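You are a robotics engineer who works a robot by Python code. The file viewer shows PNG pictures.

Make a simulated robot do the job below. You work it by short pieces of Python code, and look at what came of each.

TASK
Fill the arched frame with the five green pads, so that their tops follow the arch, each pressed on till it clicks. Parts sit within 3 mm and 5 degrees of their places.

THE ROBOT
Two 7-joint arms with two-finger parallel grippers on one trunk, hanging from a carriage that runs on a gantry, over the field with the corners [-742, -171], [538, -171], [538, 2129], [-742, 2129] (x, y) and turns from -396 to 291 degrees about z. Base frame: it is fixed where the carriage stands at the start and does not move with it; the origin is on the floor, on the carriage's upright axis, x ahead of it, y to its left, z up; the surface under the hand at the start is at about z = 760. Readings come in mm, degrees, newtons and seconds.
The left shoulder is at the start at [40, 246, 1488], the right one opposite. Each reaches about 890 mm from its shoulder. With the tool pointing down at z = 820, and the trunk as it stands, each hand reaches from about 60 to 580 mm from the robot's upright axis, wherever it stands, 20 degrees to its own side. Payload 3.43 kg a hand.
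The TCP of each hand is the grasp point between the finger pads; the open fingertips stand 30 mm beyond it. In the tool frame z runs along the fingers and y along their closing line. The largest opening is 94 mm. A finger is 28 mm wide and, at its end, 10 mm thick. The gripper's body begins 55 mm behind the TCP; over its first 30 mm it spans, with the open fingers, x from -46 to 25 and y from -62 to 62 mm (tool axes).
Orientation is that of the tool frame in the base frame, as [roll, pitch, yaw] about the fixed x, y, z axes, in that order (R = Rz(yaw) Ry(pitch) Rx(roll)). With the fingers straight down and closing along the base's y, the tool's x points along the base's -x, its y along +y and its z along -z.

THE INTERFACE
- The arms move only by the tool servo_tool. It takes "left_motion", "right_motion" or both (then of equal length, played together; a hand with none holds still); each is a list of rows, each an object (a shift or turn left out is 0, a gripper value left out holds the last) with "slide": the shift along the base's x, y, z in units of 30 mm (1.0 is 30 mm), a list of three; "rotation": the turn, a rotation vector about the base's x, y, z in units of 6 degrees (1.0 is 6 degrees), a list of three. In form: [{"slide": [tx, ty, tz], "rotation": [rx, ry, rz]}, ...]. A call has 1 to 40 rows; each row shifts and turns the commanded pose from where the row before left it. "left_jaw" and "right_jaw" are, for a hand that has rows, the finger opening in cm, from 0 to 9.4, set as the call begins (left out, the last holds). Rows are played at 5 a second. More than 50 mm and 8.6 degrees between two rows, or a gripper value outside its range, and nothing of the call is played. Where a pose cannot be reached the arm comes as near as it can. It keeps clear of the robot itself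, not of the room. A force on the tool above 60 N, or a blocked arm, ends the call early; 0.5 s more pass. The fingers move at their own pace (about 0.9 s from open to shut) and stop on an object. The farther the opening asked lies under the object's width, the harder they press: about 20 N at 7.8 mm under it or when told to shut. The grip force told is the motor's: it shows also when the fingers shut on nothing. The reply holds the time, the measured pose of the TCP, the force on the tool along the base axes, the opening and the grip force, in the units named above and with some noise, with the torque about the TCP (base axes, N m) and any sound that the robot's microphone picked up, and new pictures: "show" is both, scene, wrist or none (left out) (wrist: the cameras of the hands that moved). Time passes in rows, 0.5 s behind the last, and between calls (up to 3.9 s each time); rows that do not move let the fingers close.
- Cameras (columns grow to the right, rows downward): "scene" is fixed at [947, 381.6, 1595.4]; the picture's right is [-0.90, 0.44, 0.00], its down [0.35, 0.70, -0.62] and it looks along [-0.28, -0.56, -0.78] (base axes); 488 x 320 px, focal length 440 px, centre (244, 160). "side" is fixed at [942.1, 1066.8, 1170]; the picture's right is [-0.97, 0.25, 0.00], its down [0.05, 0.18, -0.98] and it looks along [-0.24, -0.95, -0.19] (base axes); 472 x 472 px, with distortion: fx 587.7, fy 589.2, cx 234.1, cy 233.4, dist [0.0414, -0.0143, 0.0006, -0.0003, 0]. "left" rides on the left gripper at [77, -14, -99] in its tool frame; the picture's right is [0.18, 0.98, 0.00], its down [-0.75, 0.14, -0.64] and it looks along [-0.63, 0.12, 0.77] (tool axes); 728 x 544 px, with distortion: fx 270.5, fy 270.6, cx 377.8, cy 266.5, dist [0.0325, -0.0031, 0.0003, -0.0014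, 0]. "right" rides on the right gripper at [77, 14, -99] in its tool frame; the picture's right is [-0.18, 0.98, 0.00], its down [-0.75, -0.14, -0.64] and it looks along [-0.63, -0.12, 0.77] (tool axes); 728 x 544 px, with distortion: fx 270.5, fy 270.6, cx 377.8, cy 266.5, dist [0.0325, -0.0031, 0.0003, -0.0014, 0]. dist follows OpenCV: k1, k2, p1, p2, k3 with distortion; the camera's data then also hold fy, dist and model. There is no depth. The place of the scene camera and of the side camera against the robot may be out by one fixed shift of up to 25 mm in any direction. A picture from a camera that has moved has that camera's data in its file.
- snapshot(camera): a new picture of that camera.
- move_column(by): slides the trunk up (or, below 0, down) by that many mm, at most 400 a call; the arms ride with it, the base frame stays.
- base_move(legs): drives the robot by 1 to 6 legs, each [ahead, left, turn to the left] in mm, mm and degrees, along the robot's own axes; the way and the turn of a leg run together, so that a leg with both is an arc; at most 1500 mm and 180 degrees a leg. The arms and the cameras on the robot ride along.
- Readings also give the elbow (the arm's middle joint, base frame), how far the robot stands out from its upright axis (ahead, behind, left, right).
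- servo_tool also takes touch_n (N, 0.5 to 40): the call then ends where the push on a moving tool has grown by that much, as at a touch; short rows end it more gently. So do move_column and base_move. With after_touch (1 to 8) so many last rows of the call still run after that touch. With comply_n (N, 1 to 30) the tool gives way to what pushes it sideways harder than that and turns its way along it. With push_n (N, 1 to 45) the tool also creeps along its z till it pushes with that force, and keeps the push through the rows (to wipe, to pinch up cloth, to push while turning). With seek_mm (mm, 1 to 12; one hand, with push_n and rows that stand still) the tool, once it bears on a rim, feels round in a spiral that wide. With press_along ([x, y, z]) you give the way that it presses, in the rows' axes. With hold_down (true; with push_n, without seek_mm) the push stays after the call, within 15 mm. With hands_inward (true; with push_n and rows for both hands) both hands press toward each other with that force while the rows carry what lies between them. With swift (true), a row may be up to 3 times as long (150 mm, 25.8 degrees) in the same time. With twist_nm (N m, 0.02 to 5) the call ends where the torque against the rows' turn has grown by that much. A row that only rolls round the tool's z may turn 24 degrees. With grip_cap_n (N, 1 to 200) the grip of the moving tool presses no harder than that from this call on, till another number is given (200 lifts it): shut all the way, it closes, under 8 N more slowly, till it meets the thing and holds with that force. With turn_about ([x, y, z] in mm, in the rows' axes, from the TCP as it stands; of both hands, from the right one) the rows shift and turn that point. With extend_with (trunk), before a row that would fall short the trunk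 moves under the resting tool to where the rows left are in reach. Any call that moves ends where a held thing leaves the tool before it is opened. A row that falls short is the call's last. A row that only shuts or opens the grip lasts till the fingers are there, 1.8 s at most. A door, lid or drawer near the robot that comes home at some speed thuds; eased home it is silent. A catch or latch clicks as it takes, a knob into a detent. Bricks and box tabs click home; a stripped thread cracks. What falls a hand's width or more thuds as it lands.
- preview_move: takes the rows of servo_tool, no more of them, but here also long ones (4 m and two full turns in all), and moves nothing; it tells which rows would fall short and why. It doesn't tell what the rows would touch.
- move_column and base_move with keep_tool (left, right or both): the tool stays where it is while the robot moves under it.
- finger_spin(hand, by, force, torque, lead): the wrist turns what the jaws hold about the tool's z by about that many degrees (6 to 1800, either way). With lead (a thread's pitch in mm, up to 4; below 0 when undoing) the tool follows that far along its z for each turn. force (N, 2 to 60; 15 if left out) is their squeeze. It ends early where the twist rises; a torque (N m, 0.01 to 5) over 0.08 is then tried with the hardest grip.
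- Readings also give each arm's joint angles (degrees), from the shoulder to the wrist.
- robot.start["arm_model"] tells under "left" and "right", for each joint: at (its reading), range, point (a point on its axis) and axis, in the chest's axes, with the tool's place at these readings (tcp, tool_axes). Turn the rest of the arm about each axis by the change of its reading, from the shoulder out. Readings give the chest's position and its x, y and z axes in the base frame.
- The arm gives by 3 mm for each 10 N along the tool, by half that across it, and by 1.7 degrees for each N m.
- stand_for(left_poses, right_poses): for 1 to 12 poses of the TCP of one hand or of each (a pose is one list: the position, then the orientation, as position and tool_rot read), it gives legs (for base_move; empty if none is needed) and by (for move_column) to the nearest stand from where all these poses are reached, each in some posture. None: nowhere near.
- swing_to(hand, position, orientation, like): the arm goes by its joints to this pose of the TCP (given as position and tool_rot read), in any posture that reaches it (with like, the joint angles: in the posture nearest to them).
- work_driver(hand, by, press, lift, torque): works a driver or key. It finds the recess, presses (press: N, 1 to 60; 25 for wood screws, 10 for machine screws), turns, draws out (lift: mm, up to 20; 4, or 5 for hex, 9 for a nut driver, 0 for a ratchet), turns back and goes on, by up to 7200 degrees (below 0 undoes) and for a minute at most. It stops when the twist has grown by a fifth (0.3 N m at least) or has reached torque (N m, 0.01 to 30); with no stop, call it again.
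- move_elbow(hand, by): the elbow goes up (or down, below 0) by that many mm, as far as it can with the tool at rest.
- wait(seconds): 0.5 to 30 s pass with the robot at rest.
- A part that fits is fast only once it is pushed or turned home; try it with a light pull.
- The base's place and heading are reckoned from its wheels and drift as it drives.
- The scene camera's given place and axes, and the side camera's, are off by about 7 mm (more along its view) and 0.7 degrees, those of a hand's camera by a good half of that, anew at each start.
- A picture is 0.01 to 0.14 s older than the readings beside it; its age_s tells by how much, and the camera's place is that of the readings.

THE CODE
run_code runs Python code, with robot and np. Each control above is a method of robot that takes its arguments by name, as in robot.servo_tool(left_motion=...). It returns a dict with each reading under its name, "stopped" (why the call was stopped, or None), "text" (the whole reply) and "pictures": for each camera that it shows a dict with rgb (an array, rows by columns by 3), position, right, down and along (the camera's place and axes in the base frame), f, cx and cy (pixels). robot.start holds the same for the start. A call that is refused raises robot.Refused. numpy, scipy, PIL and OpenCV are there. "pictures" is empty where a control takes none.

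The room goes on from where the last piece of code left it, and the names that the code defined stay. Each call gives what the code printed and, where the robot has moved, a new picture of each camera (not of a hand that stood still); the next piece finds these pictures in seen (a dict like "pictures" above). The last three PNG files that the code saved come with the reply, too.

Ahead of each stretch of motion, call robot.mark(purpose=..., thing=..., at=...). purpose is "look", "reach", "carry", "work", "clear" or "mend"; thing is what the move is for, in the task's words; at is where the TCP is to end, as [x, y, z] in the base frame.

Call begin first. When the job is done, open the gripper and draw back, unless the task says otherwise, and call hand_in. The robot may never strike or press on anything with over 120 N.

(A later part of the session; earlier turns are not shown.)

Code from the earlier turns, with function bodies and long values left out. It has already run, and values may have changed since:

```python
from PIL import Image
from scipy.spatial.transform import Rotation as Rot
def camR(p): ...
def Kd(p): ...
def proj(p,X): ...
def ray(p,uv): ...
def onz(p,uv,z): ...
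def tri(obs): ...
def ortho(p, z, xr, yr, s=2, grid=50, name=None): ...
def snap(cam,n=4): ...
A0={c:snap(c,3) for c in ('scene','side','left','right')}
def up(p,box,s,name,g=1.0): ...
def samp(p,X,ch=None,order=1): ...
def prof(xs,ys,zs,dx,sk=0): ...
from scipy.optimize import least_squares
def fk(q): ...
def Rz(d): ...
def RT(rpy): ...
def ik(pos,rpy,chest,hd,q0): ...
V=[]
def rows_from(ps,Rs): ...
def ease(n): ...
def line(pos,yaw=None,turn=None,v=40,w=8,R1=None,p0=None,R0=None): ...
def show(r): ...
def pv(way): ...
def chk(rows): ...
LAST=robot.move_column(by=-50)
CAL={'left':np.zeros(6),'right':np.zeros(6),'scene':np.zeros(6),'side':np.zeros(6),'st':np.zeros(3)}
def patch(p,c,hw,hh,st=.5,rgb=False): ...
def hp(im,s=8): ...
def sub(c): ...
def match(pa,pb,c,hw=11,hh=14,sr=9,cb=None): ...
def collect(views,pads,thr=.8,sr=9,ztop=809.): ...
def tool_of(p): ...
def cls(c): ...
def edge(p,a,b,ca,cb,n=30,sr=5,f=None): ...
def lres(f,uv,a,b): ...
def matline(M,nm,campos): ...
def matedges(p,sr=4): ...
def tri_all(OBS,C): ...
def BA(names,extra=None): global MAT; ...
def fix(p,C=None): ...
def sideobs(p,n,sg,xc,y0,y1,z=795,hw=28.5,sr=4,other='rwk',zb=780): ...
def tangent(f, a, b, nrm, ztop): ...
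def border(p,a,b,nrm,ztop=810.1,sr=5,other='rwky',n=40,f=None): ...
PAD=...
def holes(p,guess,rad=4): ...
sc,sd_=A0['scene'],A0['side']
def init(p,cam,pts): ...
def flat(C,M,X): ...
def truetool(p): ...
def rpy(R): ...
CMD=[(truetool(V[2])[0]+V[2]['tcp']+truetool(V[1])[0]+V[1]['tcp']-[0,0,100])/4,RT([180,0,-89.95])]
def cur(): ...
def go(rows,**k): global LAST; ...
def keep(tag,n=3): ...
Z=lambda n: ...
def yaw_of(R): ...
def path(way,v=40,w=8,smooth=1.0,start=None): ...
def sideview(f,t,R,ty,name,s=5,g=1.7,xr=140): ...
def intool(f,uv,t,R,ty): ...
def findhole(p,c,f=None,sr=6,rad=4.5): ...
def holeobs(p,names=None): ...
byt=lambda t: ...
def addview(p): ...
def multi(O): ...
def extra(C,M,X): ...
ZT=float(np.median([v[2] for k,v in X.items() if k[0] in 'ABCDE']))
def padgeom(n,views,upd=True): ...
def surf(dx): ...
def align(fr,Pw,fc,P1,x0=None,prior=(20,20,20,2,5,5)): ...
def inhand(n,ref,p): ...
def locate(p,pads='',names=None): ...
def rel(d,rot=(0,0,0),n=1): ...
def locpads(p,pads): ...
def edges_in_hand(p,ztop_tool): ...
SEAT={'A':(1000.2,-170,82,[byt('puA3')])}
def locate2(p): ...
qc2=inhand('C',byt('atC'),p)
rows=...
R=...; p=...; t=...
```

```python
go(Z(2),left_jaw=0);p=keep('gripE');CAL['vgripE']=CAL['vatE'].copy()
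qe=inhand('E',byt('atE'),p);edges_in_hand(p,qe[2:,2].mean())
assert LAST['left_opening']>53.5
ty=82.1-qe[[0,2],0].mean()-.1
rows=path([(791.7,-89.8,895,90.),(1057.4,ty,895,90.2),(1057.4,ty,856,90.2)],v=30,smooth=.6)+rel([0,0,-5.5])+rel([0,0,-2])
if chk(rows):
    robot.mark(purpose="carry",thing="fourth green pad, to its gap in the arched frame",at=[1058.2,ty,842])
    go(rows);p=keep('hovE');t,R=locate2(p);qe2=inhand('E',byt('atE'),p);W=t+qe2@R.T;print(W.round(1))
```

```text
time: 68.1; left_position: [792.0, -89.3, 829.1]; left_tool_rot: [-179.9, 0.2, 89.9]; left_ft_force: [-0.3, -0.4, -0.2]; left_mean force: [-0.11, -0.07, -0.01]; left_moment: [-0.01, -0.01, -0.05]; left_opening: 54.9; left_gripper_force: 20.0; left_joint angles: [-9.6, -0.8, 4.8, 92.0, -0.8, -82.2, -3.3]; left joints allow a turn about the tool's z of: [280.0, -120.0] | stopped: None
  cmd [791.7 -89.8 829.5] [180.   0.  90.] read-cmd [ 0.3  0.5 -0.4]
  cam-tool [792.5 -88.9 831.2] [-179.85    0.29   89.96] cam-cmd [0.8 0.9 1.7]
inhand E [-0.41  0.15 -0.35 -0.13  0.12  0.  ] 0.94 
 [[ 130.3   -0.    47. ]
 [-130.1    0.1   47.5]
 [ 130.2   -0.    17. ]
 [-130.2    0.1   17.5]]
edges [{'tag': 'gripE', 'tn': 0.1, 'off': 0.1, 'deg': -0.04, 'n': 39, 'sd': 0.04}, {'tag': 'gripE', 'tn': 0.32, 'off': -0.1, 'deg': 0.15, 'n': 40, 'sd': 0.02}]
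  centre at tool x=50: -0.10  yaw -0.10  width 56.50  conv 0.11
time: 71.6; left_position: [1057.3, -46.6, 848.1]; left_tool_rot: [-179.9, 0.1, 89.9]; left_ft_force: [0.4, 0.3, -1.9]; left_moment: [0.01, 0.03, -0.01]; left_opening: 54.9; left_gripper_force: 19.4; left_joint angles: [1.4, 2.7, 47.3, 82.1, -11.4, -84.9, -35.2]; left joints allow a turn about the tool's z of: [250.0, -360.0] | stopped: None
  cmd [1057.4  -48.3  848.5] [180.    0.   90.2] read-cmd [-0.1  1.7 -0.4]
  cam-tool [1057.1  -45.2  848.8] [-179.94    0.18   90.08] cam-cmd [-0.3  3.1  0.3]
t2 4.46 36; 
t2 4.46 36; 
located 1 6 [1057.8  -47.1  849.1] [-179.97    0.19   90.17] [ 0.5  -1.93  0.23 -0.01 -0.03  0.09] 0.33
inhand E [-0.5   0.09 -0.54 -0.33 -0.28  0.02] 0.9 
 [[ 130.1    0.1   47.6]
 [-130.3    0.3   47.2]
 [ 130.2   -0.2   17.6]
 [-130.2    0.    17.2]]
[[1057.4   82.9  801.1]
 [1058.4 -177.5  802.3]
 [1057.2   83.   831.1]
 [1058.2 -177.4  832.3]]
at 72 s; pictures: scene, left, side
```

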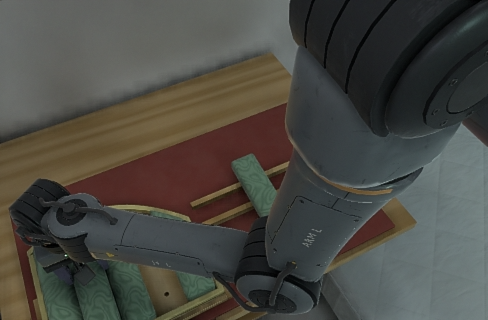

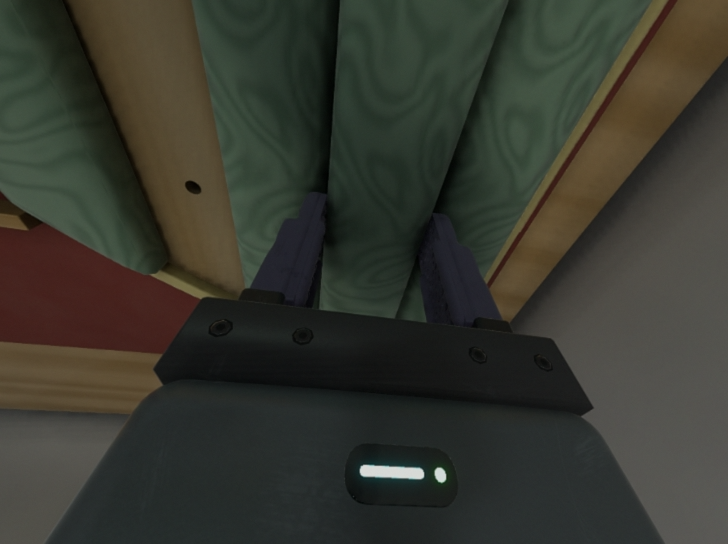

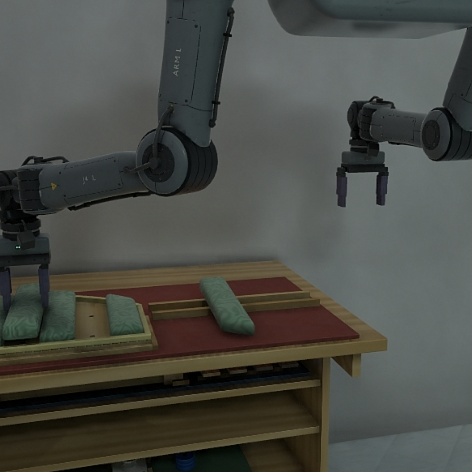

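```python
c0=cur()
go(rel([.4,-.8,-2],[0,0,-.12])+rel([0,0,-12],n=10),touch_n=2)
p=keep('setE');t,R=locate2(p);qe2=inhand('E',byt('atE'),p);W=t+qe2@R.T;print(W.round(1))
s1=snap('side',6);up(s1,(0,270,140,370),9,'a.png',1.7)
```

```text
time: 73.5; left_position: [1058.3, -47.6, 841.6]; left_tool_rot: [180.0, 0.2, 89.9]; left_ft_force: [0.9, -0.1, -0.6]; left_moment: [0.01, -0.03, 0.02]; left_opening: 54.9; left_gripper_force: 20.6; left_joint angles: [1.6, 3.3, 47.0, 80.4, -11.3, -83.7, -35.1]; left joints allow a turn about the tool's z of: [250.0, -360.0]; stopped in row 7 (left hand): the force on the tool changed by as much as was asked; the commanded pose now lies on the row's line, as far along as the tool got | stopped: stopped in row 7 (left hand): the force on the tool changed by as much as was asked; the commanded pose now lies on the row's line, as far along as the tool got
  cmd [1057.8  -49.1  834.5] [180.     0.    90.08] read-cmd [0.5 1.5 7.1]
  cam-tool [1059.7  -47.9  843.4] [-179.95    0.29   89.91] cam-cmd [ 1.4 -0.3  1.8]
t2 4.53 36; 
t2 4.49 36; 
located 1 5 [1059.8  -48.6  842.4] [179.98   0.28  90.14] [-0.3  -0.78 -0.98  0.01 -0.07  0.23] 0.46
inhand E [-0.49  0.07 -0.57 -0.32 -0.24  0.04] 0.9 
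 [[ 130.1    0.    47.6]
 [-130.3    0.3   47.3]
 [ 130.2   -0.2   17.6]
 [-130.2    0.1   17.3]]
[[1059.5   81.3  794.2]
 [1060.5 -179.1  795.7]
 [1059.3   81.5  824.2]
 [1060.2 -178.9  825.7]]
at 73 s; pictures: scene, left, side, a.png
```

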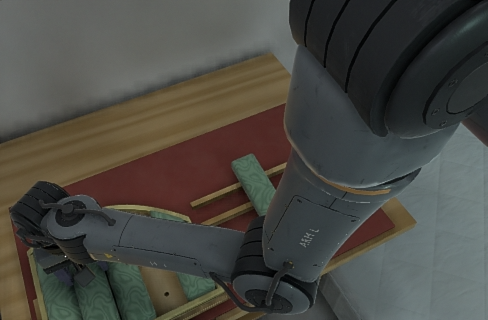

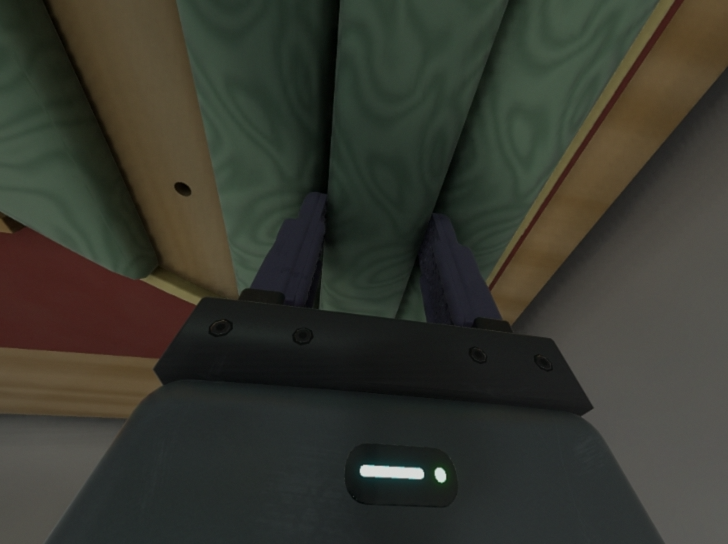

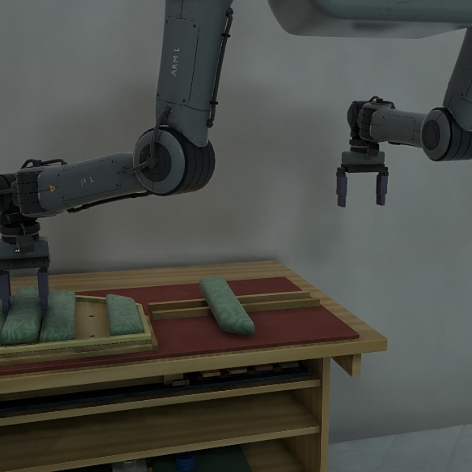

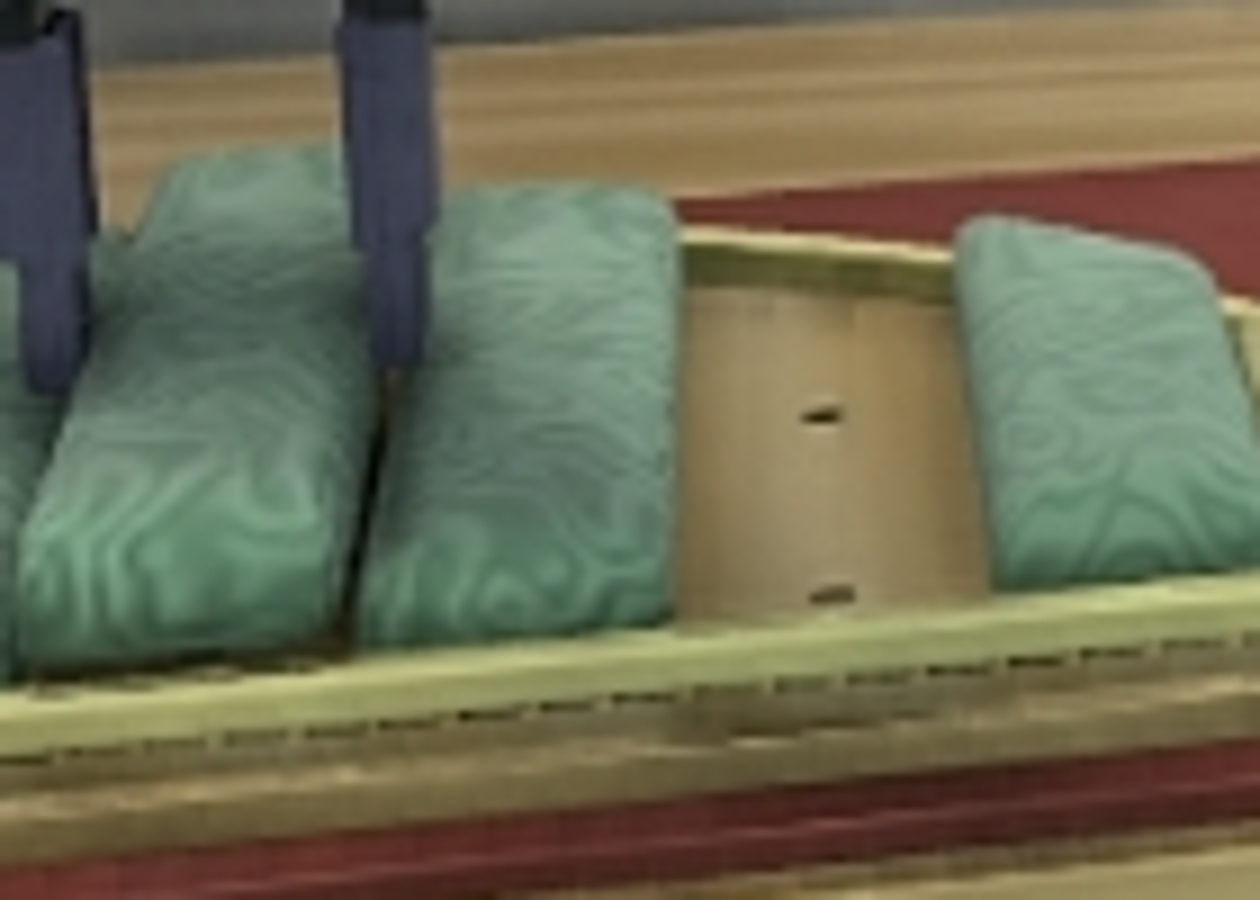

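```python
CMD[0]=np.array([1057.8,-49.1,842.2]);CMD[1]=RT([180,0,90.08])
SEAT['B']=(1116.3,-160,82,[byt('puB')])
# put the reference view of the second pad in line with its holes
pB=byt('puB');CAL['vpuB'][5]-=.68;t_,R_B=truetool(pB);CAL['vpuB'][:3]+=np.array([1116.3,-38.5,826.9])-t_;print(truetool(pB)[0],rpy(truetool(pB)[1]))
t,R=locate2(p);W=t+qe2@R.T;print(W.round(1))
dx=np.clip(1058.2-W[:,0].mean(),-2,2);dy=np.clip(82.0-W[[0,2],1].mean(),-1.5,1.5);print(dx,dy)
go(rel([.8*dx,.8*dy,.5],[0,0,-.1])+Z(1))
p=keep('setE2');t,R=locate2(p);qe2=inhand('E',byt('atE'),p);W=t+qe2@R.T;print(W.round(1))
```

```text
[1116.3  -38.5  826.9] [179.85  -0.02  90.05]
t2 4.53 36; 
t2 4.49 36; 
located 1 10 [1059.8  -48.6  842.5] [179.96   0.26  90.1 ] [-0.25 -0.81 -0.83  0.03 -0.09  0.19] 0.51
[[1059.7   81.3  794.3]
 [1060.4 -179.1  795.8]
 [1059.4   81.4  824.3]
 [1060.2 -178.9  825.8]]
-1.7214401484154678 0.640712429587424
time: 73.9; left_position: [1056.5, -46.7, 842.4]; left_tool_rot: [-179.9, 0.2, 89.9]; left_ft_force: [-0.1, 0.4, -0.9]; left_moment: [-0.02, 0.0, -0.01]; left_opening: 54.9; left_gripper_force: 19.5; left_joint angles: [1.4, 3.0, 47.1, 80.9, -11.3, -83.9, -35.1]; left joints allow a turn about the tool's z of: [250.0, -360.0] | stopped: None
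  cmd [1056.4  -48.6  842.7] [180.     0.    89.98] read-cmd [ 0.1  1.9 -0.3]
  cam-tool [1055.9  -47.1  841.9] [-179.89    0.24   89.89] cam-cmd [-0.6  1.4 -0.8]
t2 4.47 36; 
t2 4.5 36; 
located 1 10 [1058.3  -48.   843.2] [-180.      0.23   90.09] [ 2.   -0.88  1.32  0.01 -0.11  0.2 ] 0.46
inhand E [-0.48  0.07 -0.59 -0.37 -0.24  0.02] 0.9 
 [[ 130.1    0.1   47.7]
 [-130.3    0.3   47.2]
 [ 130.2   -0.2   17.7]
 [-130.2    0.1   17.2]]
[[1058.2   82.   795. ]
 [1058.8 -178.4  796.6]
 [1058.    82.1  825. ]
 [1058.6 -178.3  826.6]]
at 74 s; pictures: scene, side
```

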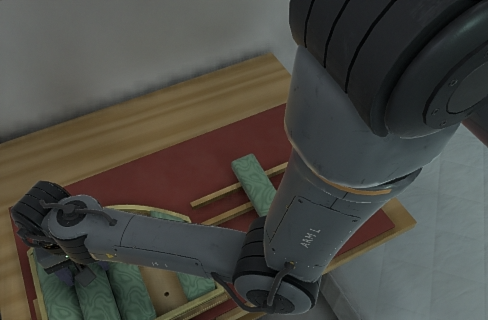

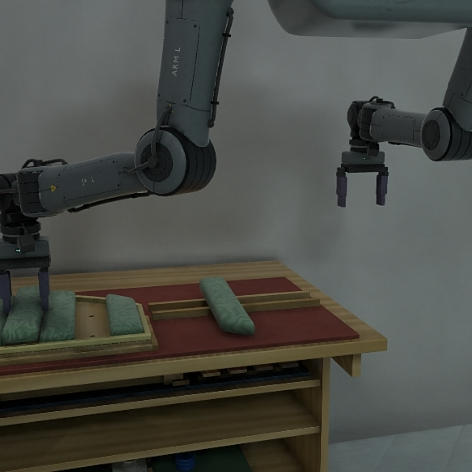

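```python
c0=cur()
go(rel([0,0,-5],n=5),touch_n=2)
p=keep('setE3');t,R=locate2(p);qe2=inhand('E',byt('atE'),p);W=t+qe2@R.T;print(W.round(1))
```

```text
time: 75.0; left_position: [1057.7, -48.8, 841.5]; left_tool_rot: [180.0, 0.2, 89.9]; left_ft_force: [-1.2, 0.4, 0.4]; left_moment: [0.0, -0.05, 0.01]; left_opening: 54.9; left_gripper_force: 19.9; left_joint angles: [1.4, 3.2, 47.0, 80.6, -11.3, -83.7, -35.0]; left joints allow a turn about the tool's z of: [250.0, -360.0]; stopped in row 3 (left hand): the force on the tool changed by as much as was asked; the commanded pose now lies on the row's line, as far along as the tool got | stopped: stopped in row 3 (left hand): the force on the tool changed by as much as was asked; the commanded pose now lies on the row's line, as far along as the tool got
  cmd [1056.4  -48.6  837.7] [180.     0.    89.98] read-cmd [ 1.3 -0.2  3.8]
  cam-tool [1057.5  -46.6  841.8] [179.97   0.18  89.93] cam-cmd [-0.2  2.2  0.3]
t2 4.46 36; 
t2 4.47 36; 
located 1 10 [1058.6  -48.   842.3] [179.91   0.2   90.12] [ 0.79 -1.39  0.55 -0.02 -0.05  0.19] 0.46
inhand E [-0.49  0.06 -0.59 -0.37 -0.2   0.02] 0.9 
 [[ 130.1    0.    47.7]
 [-130.3    0.2   47.2]
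 [ 130.2   -0.2   17.7]
 [-130.2    0.1   17.2]]
[[1058.4   81.9  794.2]
 [1059.2 -178.5  795.6]
 [1058.2   82.1  824.2]
 [1059.  -178.3  825.6]]
at 75 s; pictures: scene, side
```

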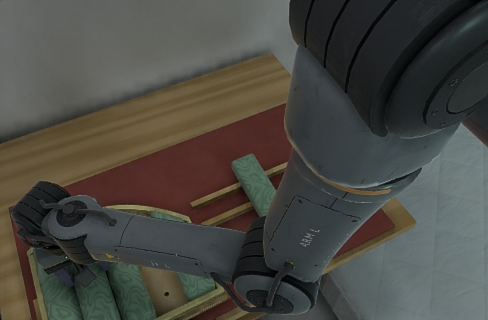

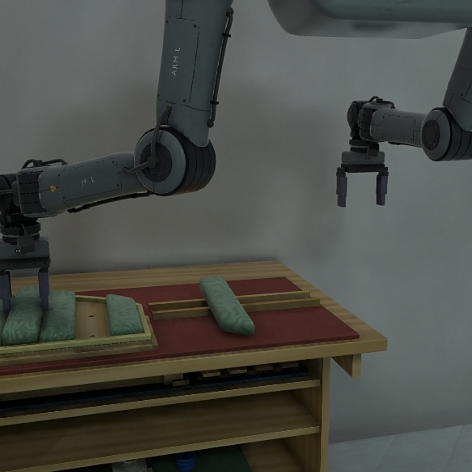

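```python
CMD[0]=np.array([1056.4,-48.6,842.1]);CMD[1]=RT([180,0,89.98])
robot.mark(purpose="clear",thing="fourth green pad",at=[1058,-48,843])
go(rel([0,0,.6])+Z(1),left_jaw=6.1)
p=keep('relE');t,R=locate2(p)
def padpose(n,ref,p,x,yf,flip=False,dzs=(0,3,6,9,12)):
    d=PAD[n];t0,R0=truetool(ref)
    dx,dy=np.meshgrid(np.arange(-19,19.1,1.),np.arange(-45,72.1,1.))
    Pw=np.stack([d['x']+dx,t0[1]+np.sign(R0[1,0])*dy,ZT+surf(dx)],-1);out=[]
    for dz in dzs:
        mv=lambda P:(np.array(P,float)-[d['x'],d['yf'],0])*([-1,-1,1] if flip else [1,1,1])+[x,yf,dz]
        xx,cc,T=align(fix(ref),Pw,fix(p),mv(Pw))
        out.append((cc,T(mv([[d['x'],d['yf'],ZT],[d['x'],t0[1],ZT],[d['x'],d['ys'],ZT]]))))
    cc,W=max(out,key=lambda o:o[0]);print('pad',n,round(cc,2),W.round(1).tolist());return W
padpose('E',byt('atE'),p,1058.3,82.)
s1=snap('side',6);up(s1,(0,270,140,370),9,'a.png',1.7)
```

```text
time: 75.9; left_position: [1057.0, -48.0, 842.9]; left_tool_rot: [180.0, 0.2, 89.9]; left_ft_force: [-0.6, 0.6, -0.4]; left_moment: [0.04, 0.01, -0.01]; left_opening: 60.7; left_gripper_force: 0.1; left_joint angles: [1.5, 3.1, 46.8, 80.8, -11.2, -83.9, -34.9]; left joints allow a turn about the tool's z of: [250.0, -360.0] | stopped: None
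  cmd [1056.4  -48.6  842.7] [180.     0.    89.98] read-cmd [0.6 0.6 0.2]
  cam-tool [1056.5  -47.7  842.9] [-179.93    0.24   89.94] cam-cmd [0.1 0.9 0.2]
t2 4.49 36; 
t2 4.49 36; 
located 1 9 [1058.   -48.8  843.4] [179.93   0.22  90.11] [ 1.06 -1.19  0.44  0.02 -0.14  0.17] 0.39
pad E 0.94 [[1058.5, 82.2, 814.0], [1058.4, -47.8, 814.2], [1058.3, -178.2, 814.4]]
at 76 s; pictures: scene, left, side, a.png
```

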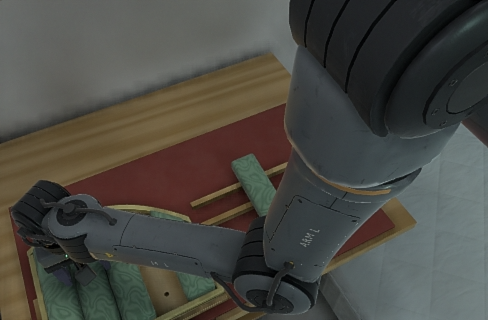

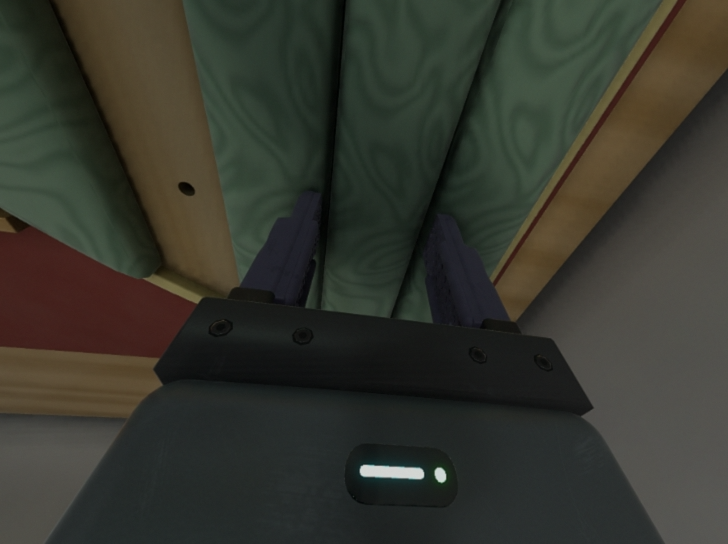

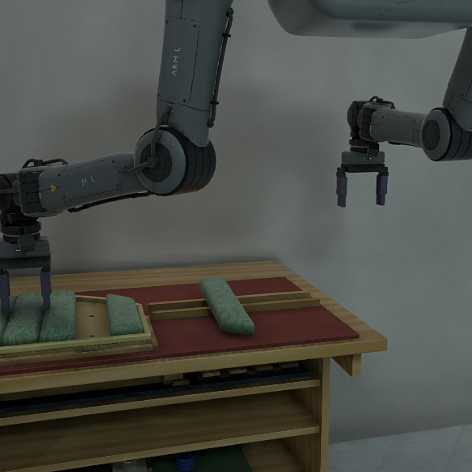

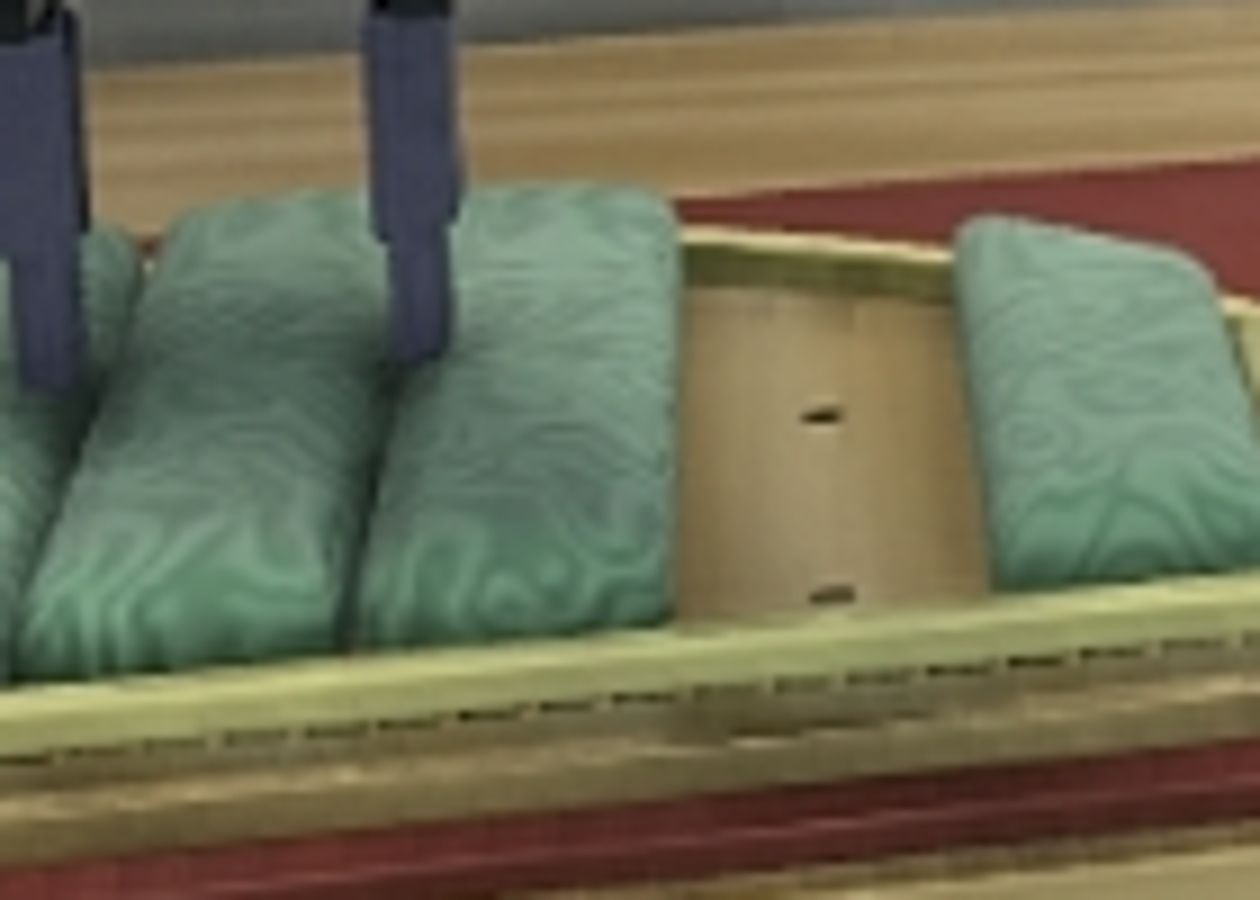

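```python
robot.mark(purpose="work",thing="fourth green pad: press on till it clicks",at=[1058,-44,842])
go(rel([0,4,8]))
go(Z(3)+rel([0,0,-16],n=8),left_jaw=1.4,touch_n=18)
p=keep('prE');t,R=locate2(p)
```

```text
time: 76.5; left_position: [1056.3, -43.1, 850.4]; left_tool_rot: [180.0, 0.2, 89.9]; left_ft_force: [-0.1, -0.1, -0.1]; left_moment: [0.0, 0.0, 0.0]; left_opening: 60.7; left_gripper_force: 0.1; left_joint angles: [1.0, 2.3, 47.7, 83.0, -11.7, -85.1, -35.2]; left joints allow a turn about the tool's z of: [250.0, -360.0] | stopped: None
  cmd [1056.4  -44.6  850.7] [180.     0.    89.98] read-cmd [-0.1  1.5 -0.3]
time: 79.8; left_position: [1056.6, -43.3, 843.2]; left_tool_rot: [-179.9, 0.1, 90.0]; left_ft_force: [-1.8, 1.8, 0.5]; left_moment: [0.0, 0.03, -0.01]; left_opening: 13.6; left_gripper_force: 0.0; left_joint angles: [1.1, 2.7, 47.4, 81.6, -11.6, -84.3, -35.1]; left joints allow a turn about the tool's z of: [250.0, -360.0]; heard: snap; stopped in row 11 (left hand): the force on the tool changed by as much as was asked; the commanded pose now lies on the row's line, as far along as the tool got | stopped: stopped in row 11 (left hand): the force on the tool changed by as much as was asked; the commanded pose now lies on the row's line, as far along as the tool got
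  cmd [1056.4  -44.6  834.7] [180.     0.    89.98] read-cmd [0.2 1.3 8.5]
  cam-tool [1057.2  -44.7  844.7] [180.     0.28  90.04] cam-cmd [ 0.6 -1.4  1.5]
t2 4.48 36; 
t2 4.47 36; 
located 1 17 [1057.9  -44.6  844.5] [179.97   0.17  90.13] [ 0.56 -0.09 -0.01  0.11 -0.02  0.1 ] 0.9
at 80 s; pictures: scene, left, side
```

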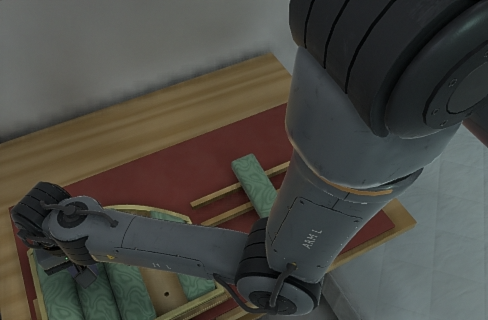

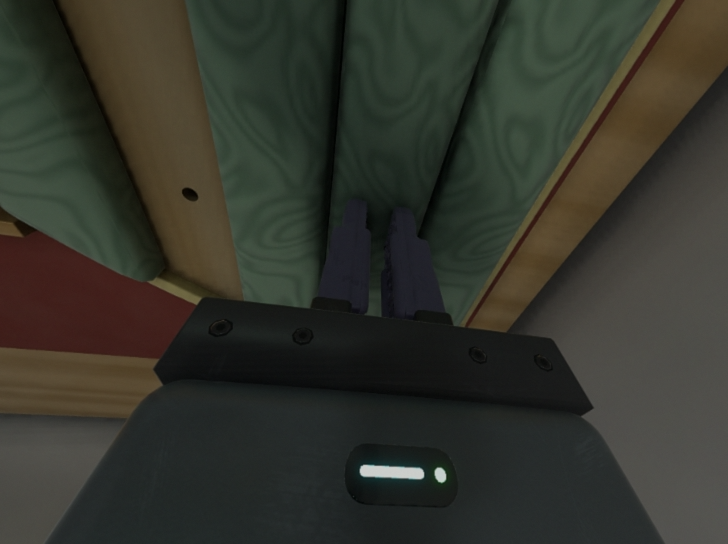

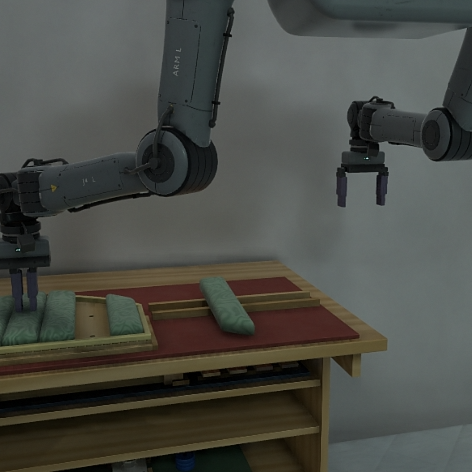

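```python
def padpose(n,ref,p,x,yf,flip=False,dzs=(0,3),rng=(-45,72)):
    d=PAD[n];t0,R0=truetool(ref)
    dx,dy=np.meshgrid(np.arange(-17,17.1,1.),np.arange(rng[0],rng[1]+.1,1.))
    Pw=np.stack([d['x']+dx,t0[1]+np.sign(R0[1,0])*dy,ZT+surf(dx)],-1);out=[]
    for dz in dzs:
        mv=lambda P:(np.array(P,float)-[d['x'],d['yf'],0])*([-1,-1,1] if flip else [1,1,1])+[x,yf,dz]
        xx,cc,T=align(fix(ref),Pw,fix(p),mv(Pw))
        out.append((cc,xx+[0,0,dz,0,0,0]))
    cc,W=max(out,key=lambda o:o[0]);print('pad',n,p['tag'],round(cc,2),W.round(2).tolist());return W
for q in(byt('relE'),p):
    padpose('E',byt('atE'),q,1058.3,82.,rng=(22,72));padpose('A',byt('atA'),q,1000.2,82.3,True,rng=(22,66));padpose('B',byt('atB'),q,1116.3,81.9,rng=(22,72))
```

```text
pad E relE 0.96 [0.13, 0.4, 1.79, -0.09, 2.78, -0.16]
pad A relE 0.88 [-0.38, 1.79, 2.45, 2.01, -0.17, -1.26]
pad B relE 0.95 [0.69, 0.16, -1.38, 0.61, -2.0, 0.38]
pad E prE 0.93 [0.01, 0.4, 0.53, 0.3, 1.04, 0.14]
pad A prE 0.89 [-0.75, 1.49, 1.2, 0.61, -0.16, -0.86]
pad B prE 0.95 [0.45, 0.13, -1.18, 1.0, -1.6, 0.73]
at 80 s; pictures: none, as the robot has not moved
```

```python
CMD[0]=np.array([1056.4,-44.6,843.8]);CMD[1]=RT([180,0,89.98])
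rows=path([(1056.4,-44.6,885,90.),(717.3,-57.4,888,90.),(717.3,-57.4,857,90.)],v=36,smooth=.5)+rel([0,0,-21],n=2)+rel([0,0,-4.5])+rel([0,0,-2])
if chk(rows):
    robot.mark(purpose="reach",thing="fifth green pad",at=[718.4,-56.6,830])
    go(rows,left_jaw=6.8);p=keep('atD');t,R=locpads(p,'D')
```

```text
time: 83.3; left_position: [718.8, -57.9, 842.1]; left_tool_rot: [-178.1, 0.1, 89.7]; left_ft_force: [3.4, 7.8, 34.8]; left_moment: [0.27, 1.3, -0.1]; left_opening: 68.2; left_gripper_force: 0.2; left_joint angles: [-15.0, -0.5, -5.9, 98.5, 0.5, -83.4, 5.6]; left joints allow a turn about the tool's z of: [330.0, -110.0] | stopped: None
  cmd [717.3 -57.4 829.5] [180.   0.  90.] read-cmd [ 1.5 -0.5 12.6]
  cam-tool [718.5 -57.4 843. ] [-178.08    0.16   89.75] cam-cmd [ 1.2 -0.  13.5]
Traceback (most recent call last):
  File "code53", line 6, in <module>
    go(rows,left_jaw=6.8);p=keep('atD');t,R=locpads(p,'D')
                                            ~~~~~~~^^^^^^^
  File "code35", line 17, in locpads
    s=least_squares(g,np.zeros(6),loss='soft_l1');CAL[n]=s.x
  File "code35", line 16, in g
    return np.r_[((proj(q,np.array([c for c,_ in o]))-np.array([u for _,u in o]))/.4).ravel(),x/[1.5,1.5,1.5,.12,.12,.12]]
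                   ~~~~^^^^^^^^^^^^^^^^^^^^^^^^^^^^^^
  File "code2", line 19, in proj
    return o.reshape(*sh,2)
           ~~~~~~~~~^^^^^^^
ValueError: cannot reshape array of size 0 into shape (2,)
at 83 s; pictures: scene, left, side
```

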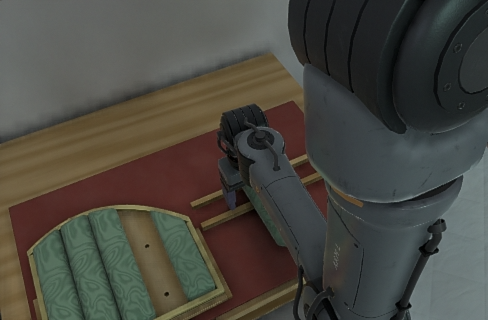

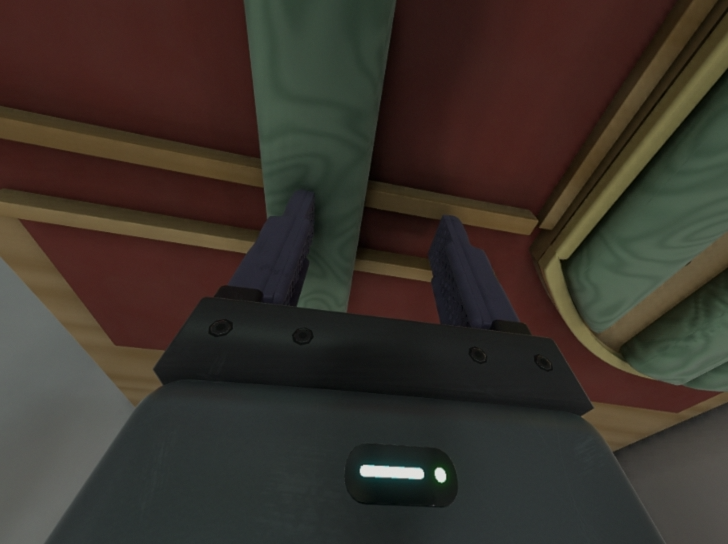

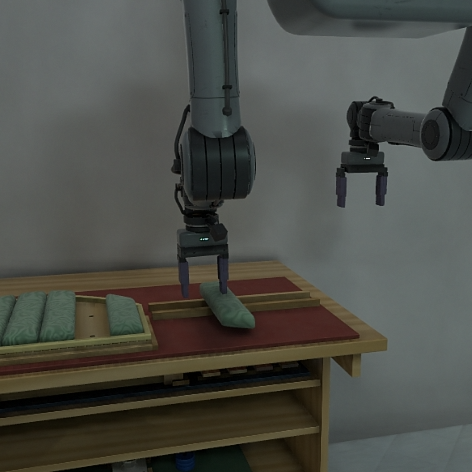

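```python
p=V[-1];p['tag']='hitD';CAL.pop('vatD',None)
a=ortho(fix(p),798,(600,800),(-200,80),3.5,grid=20);b=ortho(fix(byt('atE')),798,(600,800),(-200,80),3.5,grid=20)
Image.fromarray(np.clip(np.hstack([a,b])*1.5,0,255).astype(np.uint8)).save('a.png')
```

```text
at 83 s; pictures: a.png
```

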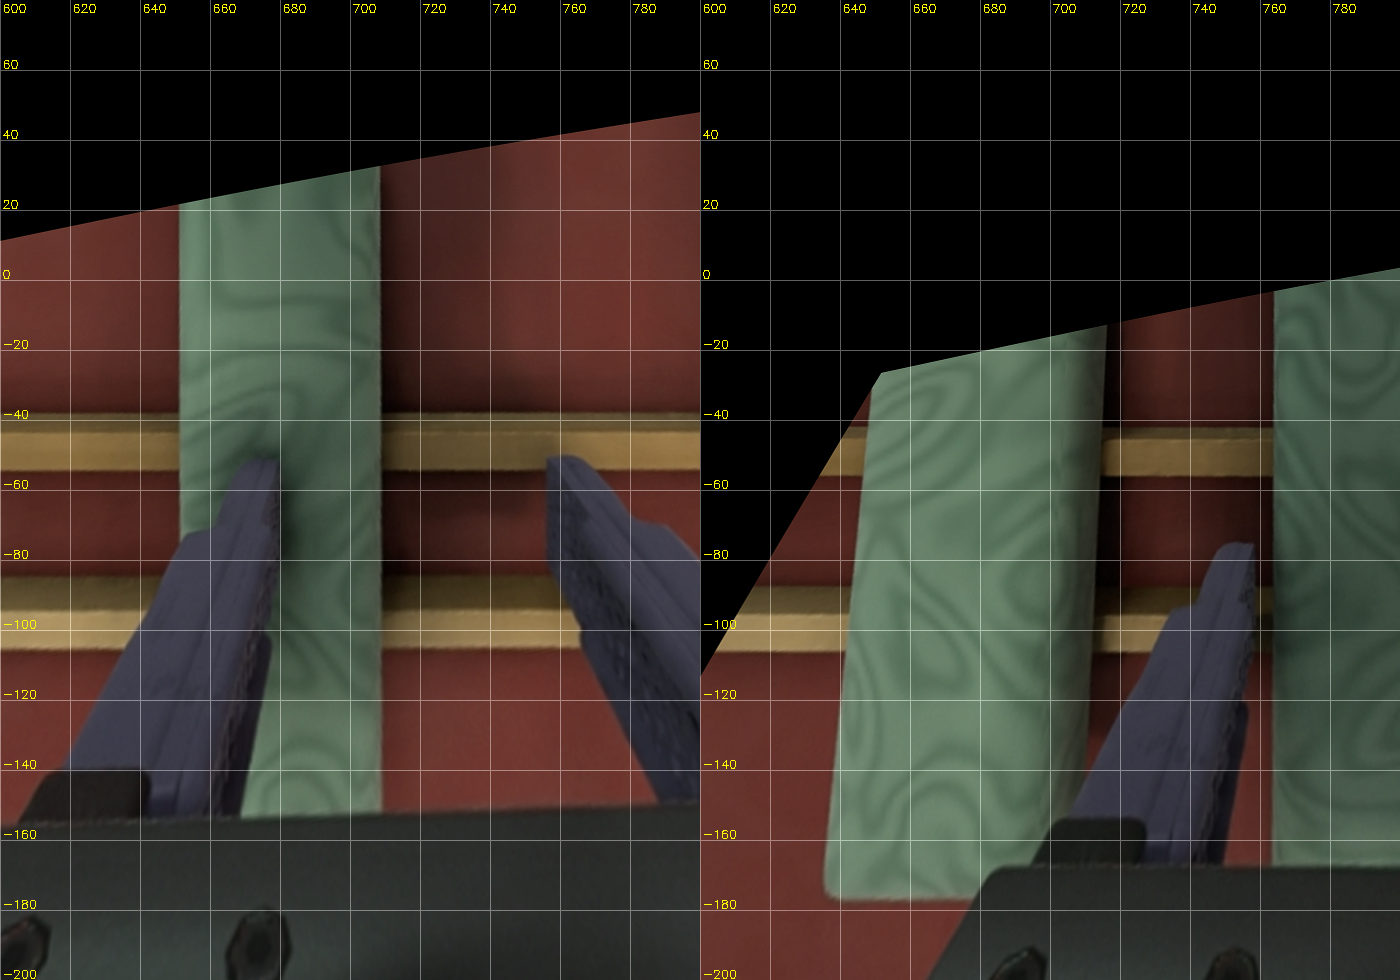

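```python
robot.mark(purpose="mend",thing="fifth green pad, at its new place",at=[679.5,-52,866])
rows=rel([0,0,14],n=2)+rel([0,0,8],n=2)+path([(717.3,-57.4,866,90),(678.8,-52,868,90)],v=16,smooth=.3,start=(CMD[0]+[0,0,22],CMD[1]))
go(rows);p=keep('aboveD',5)
s1=snap('side',8);s1['cam']='side';up(s1,(140,250,320,360),7,'b.png',1.7)
Image.fromarray(np.clip(ortho(fix(p),798,(600,800),(-200,80),3.5,grid=20)*1.5,0,255).astype(np.uint8)).save('a.png')
```

```text
time: 85.5; left_position: [680.5, -49.5, 868.0]; left_tool_rot: [-179.9, 0.1, 89.9]; left_ft_force: [0.2, -0.8, 0.4]; left_moment: [0.0, -0.02, -0.01]; left_opening: 68.1; left_gripper_force: 0.1; left_joint angles: [-14.3, 4.2, -17.0, 102.9, 5.2, -87.9, 13.1]; left joints allow a turn about the tool's z of: [260.0, -230.0] | stopped: None
  cmd [678.8 -52.  868. ] [180.   0.  90.] read-cmd [ 1.7  2.5 -0. ]
  cam-tool [679.7 -48.5 869. ] [-179.84    0.19   89.87] cam-cmd [0.9 3.5 1. ]
at 86 s; pictures: scene, left, side, b.png, a.png
```

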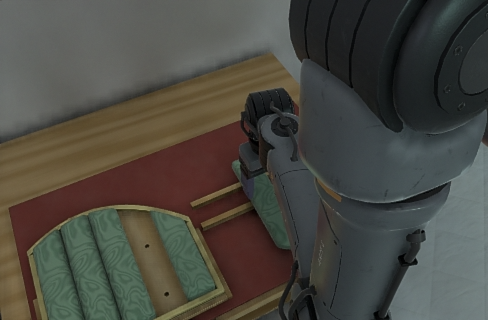

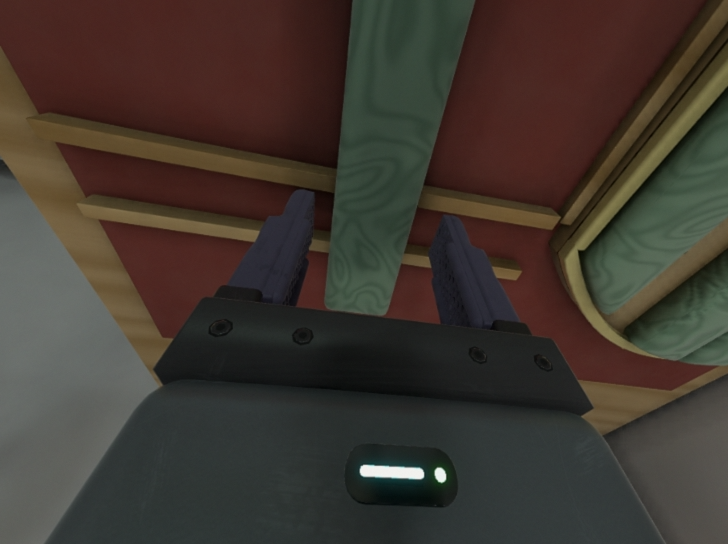

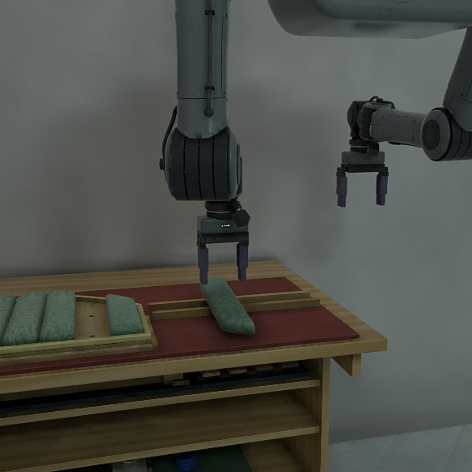

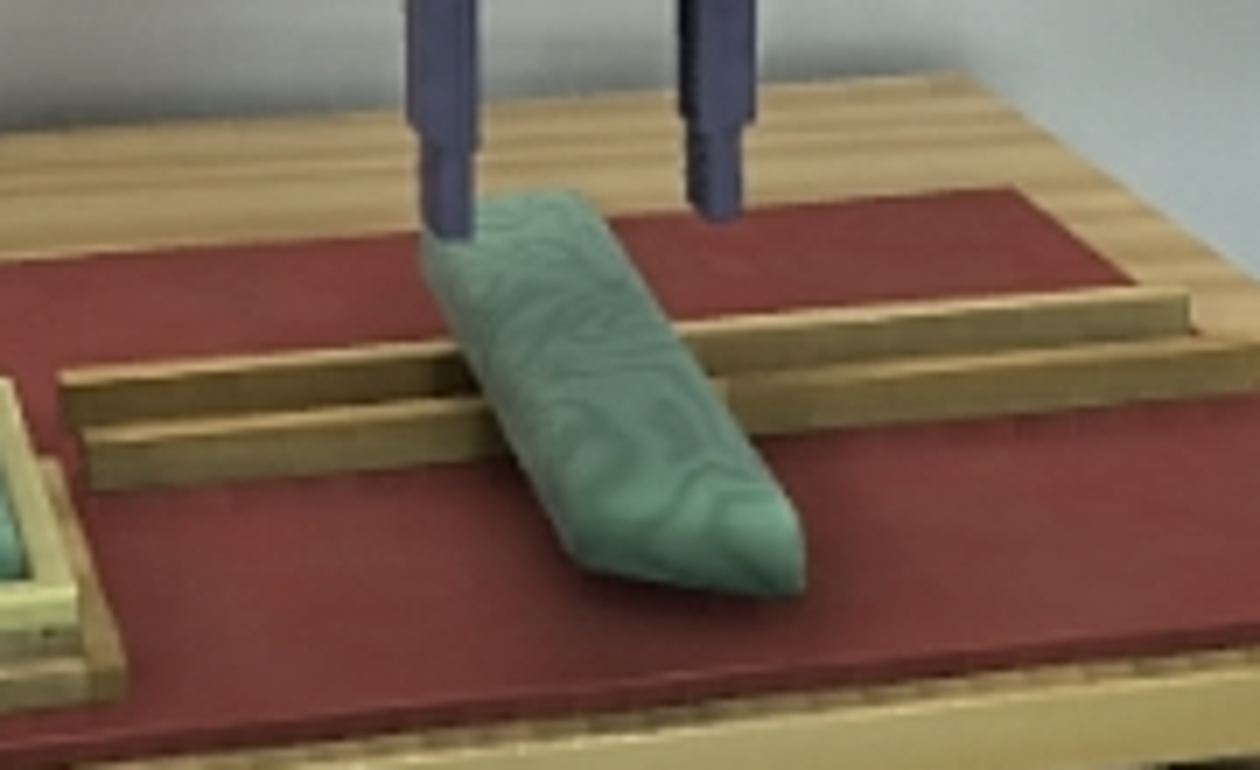

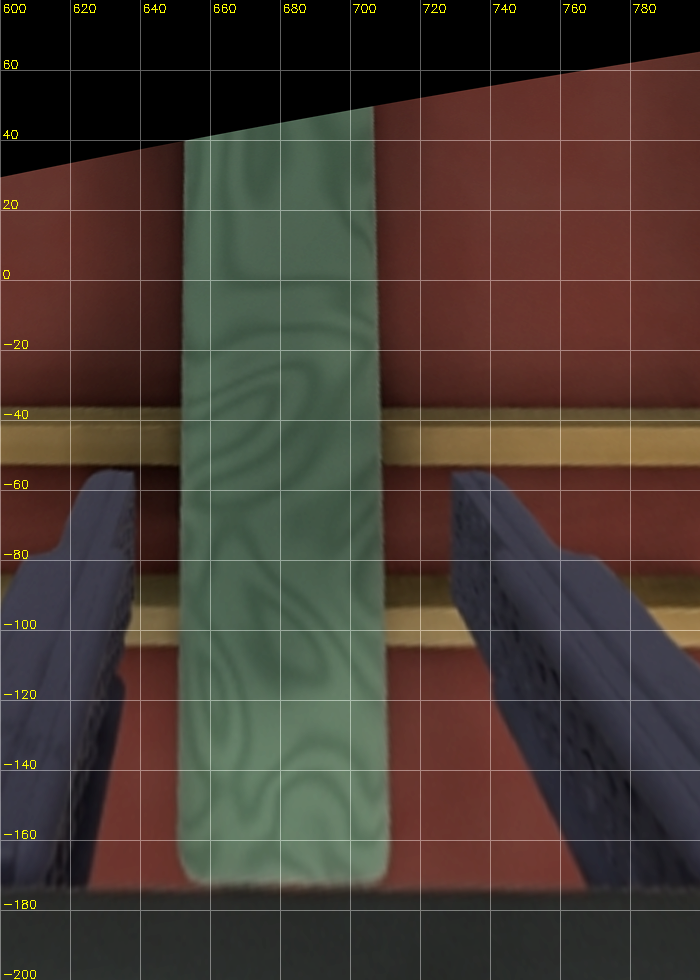

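```python
def padT(n,x):
    d=PAD[n];c=np.array([d['x'],(d['yf']+d['ys'])/2,ZT-15]);M=Rz(x[5])@Rot.from_rotvec(np.radians([x[3],x[4],0])).as_matrix()
    return c,M
def virt(f,n,x):
    c,M=padT(n,x);q=dict(f);q['position']=M.T@(f['position']-x[:3])+c
    for k in('right','down','along'):q[k]=M.T@f[k]
    return q
def padfit(n,p,refs,x0,yr=None,ends=True,other='rwky',roll_sd=.3):
    d=PAD[n];f=fix(p);x=np.array(x0,float);ya,yb=yr or (min(d['yf'],d['ys'])+20,max(d['yf'],d['ys'])-25);ym=(d['yf']+d['ys'])/2;k=-np.tan(np.radians(d['yaw']))
    for it in range(3):
        q=virt(f,n,x);Ls=[];o=[]
        segs=[((d['x']+sg*28.25+k*(ya-ym),ya),(d['x']+sg*28.25+k*(yb-ym),yb),np.array([sg,0.])) for sg in(-1,1)]
        for a,b,nr in segs:
            (A,B),tn=tangent(q,a,b,nr,ZT);e=edge(p,A,B,'g',other,n=50,sr=4,f=q)
            if len(e)>8:Ls.append((e,A,B))
        for y in np.arange(ya+8,yb,10.):
            c=np.array([d['x'],y,ZT])
            if hp(patch(q,c,13,16))[1].mean()<.995:continue
            m=[match(r,q,c,sr=6 if it==0 else 4) for r in refs];m=[a[0] for a in m if a and a[1]>.75]
            if m:o.append((c,proj(q,c+np.r_[np.median(m,0),0])))
        def g(x):
            q=virt(f,n,x)
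            return np.concatenate([lres(q,*l)/.4 for l in Ls]+[(proj(q,c)-u)/.5 for c,u in o]+[[(x[4]-x0[4])/roll_sd,(x[3]-x0[3])/3]])
        s=least_squares(g,x,loss='soft_l1');x=s.x
    c,M=padT(n,x);W=(np.array([[d['x']+k*(y-ym),y,ZT-15] for y in(d['yf'],d['ys'])])-c)@M.T+x[:3]
    print('padfit',p['tag'],x.round(2),[len(l[0]) for l in Ls],len(o),s.fun.std().round(2),W.round(1).tolist())
    if ends:print('  flat end',border(p,(d['x']-15,d['yf']),(d['x']+15,d['yf']),(0,d['s']),ZT,sr=1,f=virt(f,n,x),other='rwkyof'))
    return x,W
RD=[fix(q) for q in [A0['left'],A0['right']]+V[:3]+[byt(t) for t in('midA','atC','atB')]]
xD,W=padfit('D',byt('aboveD'),RD,[679.5,-48,797.5,-5,0,0])
padfit('D',byt('hitD'),RD,[679.5,-50,797.7,0,0,0],ends=False)
padfit('D',byt('atE'),RD,[679.5,-50,797.5,-5,0,0]);
```

```text
padfit aboveD [ 679.7  -205.26  812.63   -4.99   -0.      0.01] [25, 26] 0 0.64 [[679.5, -321.3, 822.8], [679.9, -89.2, 802.5]]
  flat end None
padfit hitD [680.44 -40.74 797.34  -0.18   0.02   0.27] [23, 44] 3 0.22 [[680.8, -157.2, 797.7], [680.1, 75.8, 797.0]]
padfit atE [677.66 -42.22 792.67  -7.95  -0.26   2.15] [27] 10 0.7 [[681.7, -157.5, 808.8], [673.6, 73.1, 776.6]]
  flat end None
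at 86 s; pictures: none, as the robot has not moved
```

```python
xD,W=padfit('D',byt('aboveD'),RD,[680,-39.5,797,-5,0,0])
padfit('D',byt('hitD'),RD,[680.4,-40.7,797.3,0,0,0],ends=False)
for nm in('aboveD','atE','atC'):
    f=fix(byt(nm));e=edge(byt(nm),(500,-298,765),(800,-298,765),'r','w');e2=edge(byt(nm),(600,-65,782.7),(760,-65,782.7),'rk','wy',sr=3)
    print(nm,np.median(onz(f,e,765.2)[:,1]) if len(e) else None,np.median(onz(f,e2,782.7)[:,1]) if len(e2) else None)
q=virt(fix(byt('aboveD')),'D',xD);qs=virt(fix(s1),'D',xD)
Image.fromarray(np.clip(np.hstack([ortho(f,ZT,(675,765),(-190,90),3.5,grid=20) for f in(q,RD[3],qs,fix(sd_))])*1.7,0,255).astype(np.uint8)).save('a.png')
```

```text
padfit aboveD [680.07 -37.17 796.99  -5.87   0.15  -0.03] [45, 48] 16 0.27 [[679.8, -153.1, 808.9], [680.4, 78.7, 785.1]]
  flat end {'tag': 'aboveD', 'tn': 0.93, 'off': -0.6, 'deg': 0.71, 'n': 40, 'sd': 0.07}
padfit hitD [680.44 -40.75 797.34  -0.18   0.06   0.27] [23, 43] 3 0.21 [[680.8, -157.2, 797.7], [680.1, 75.8, 797.0]]
aboveD None None
atE -299.1557005083022 None
atC None None
at 86 s; pictures: a.png
```

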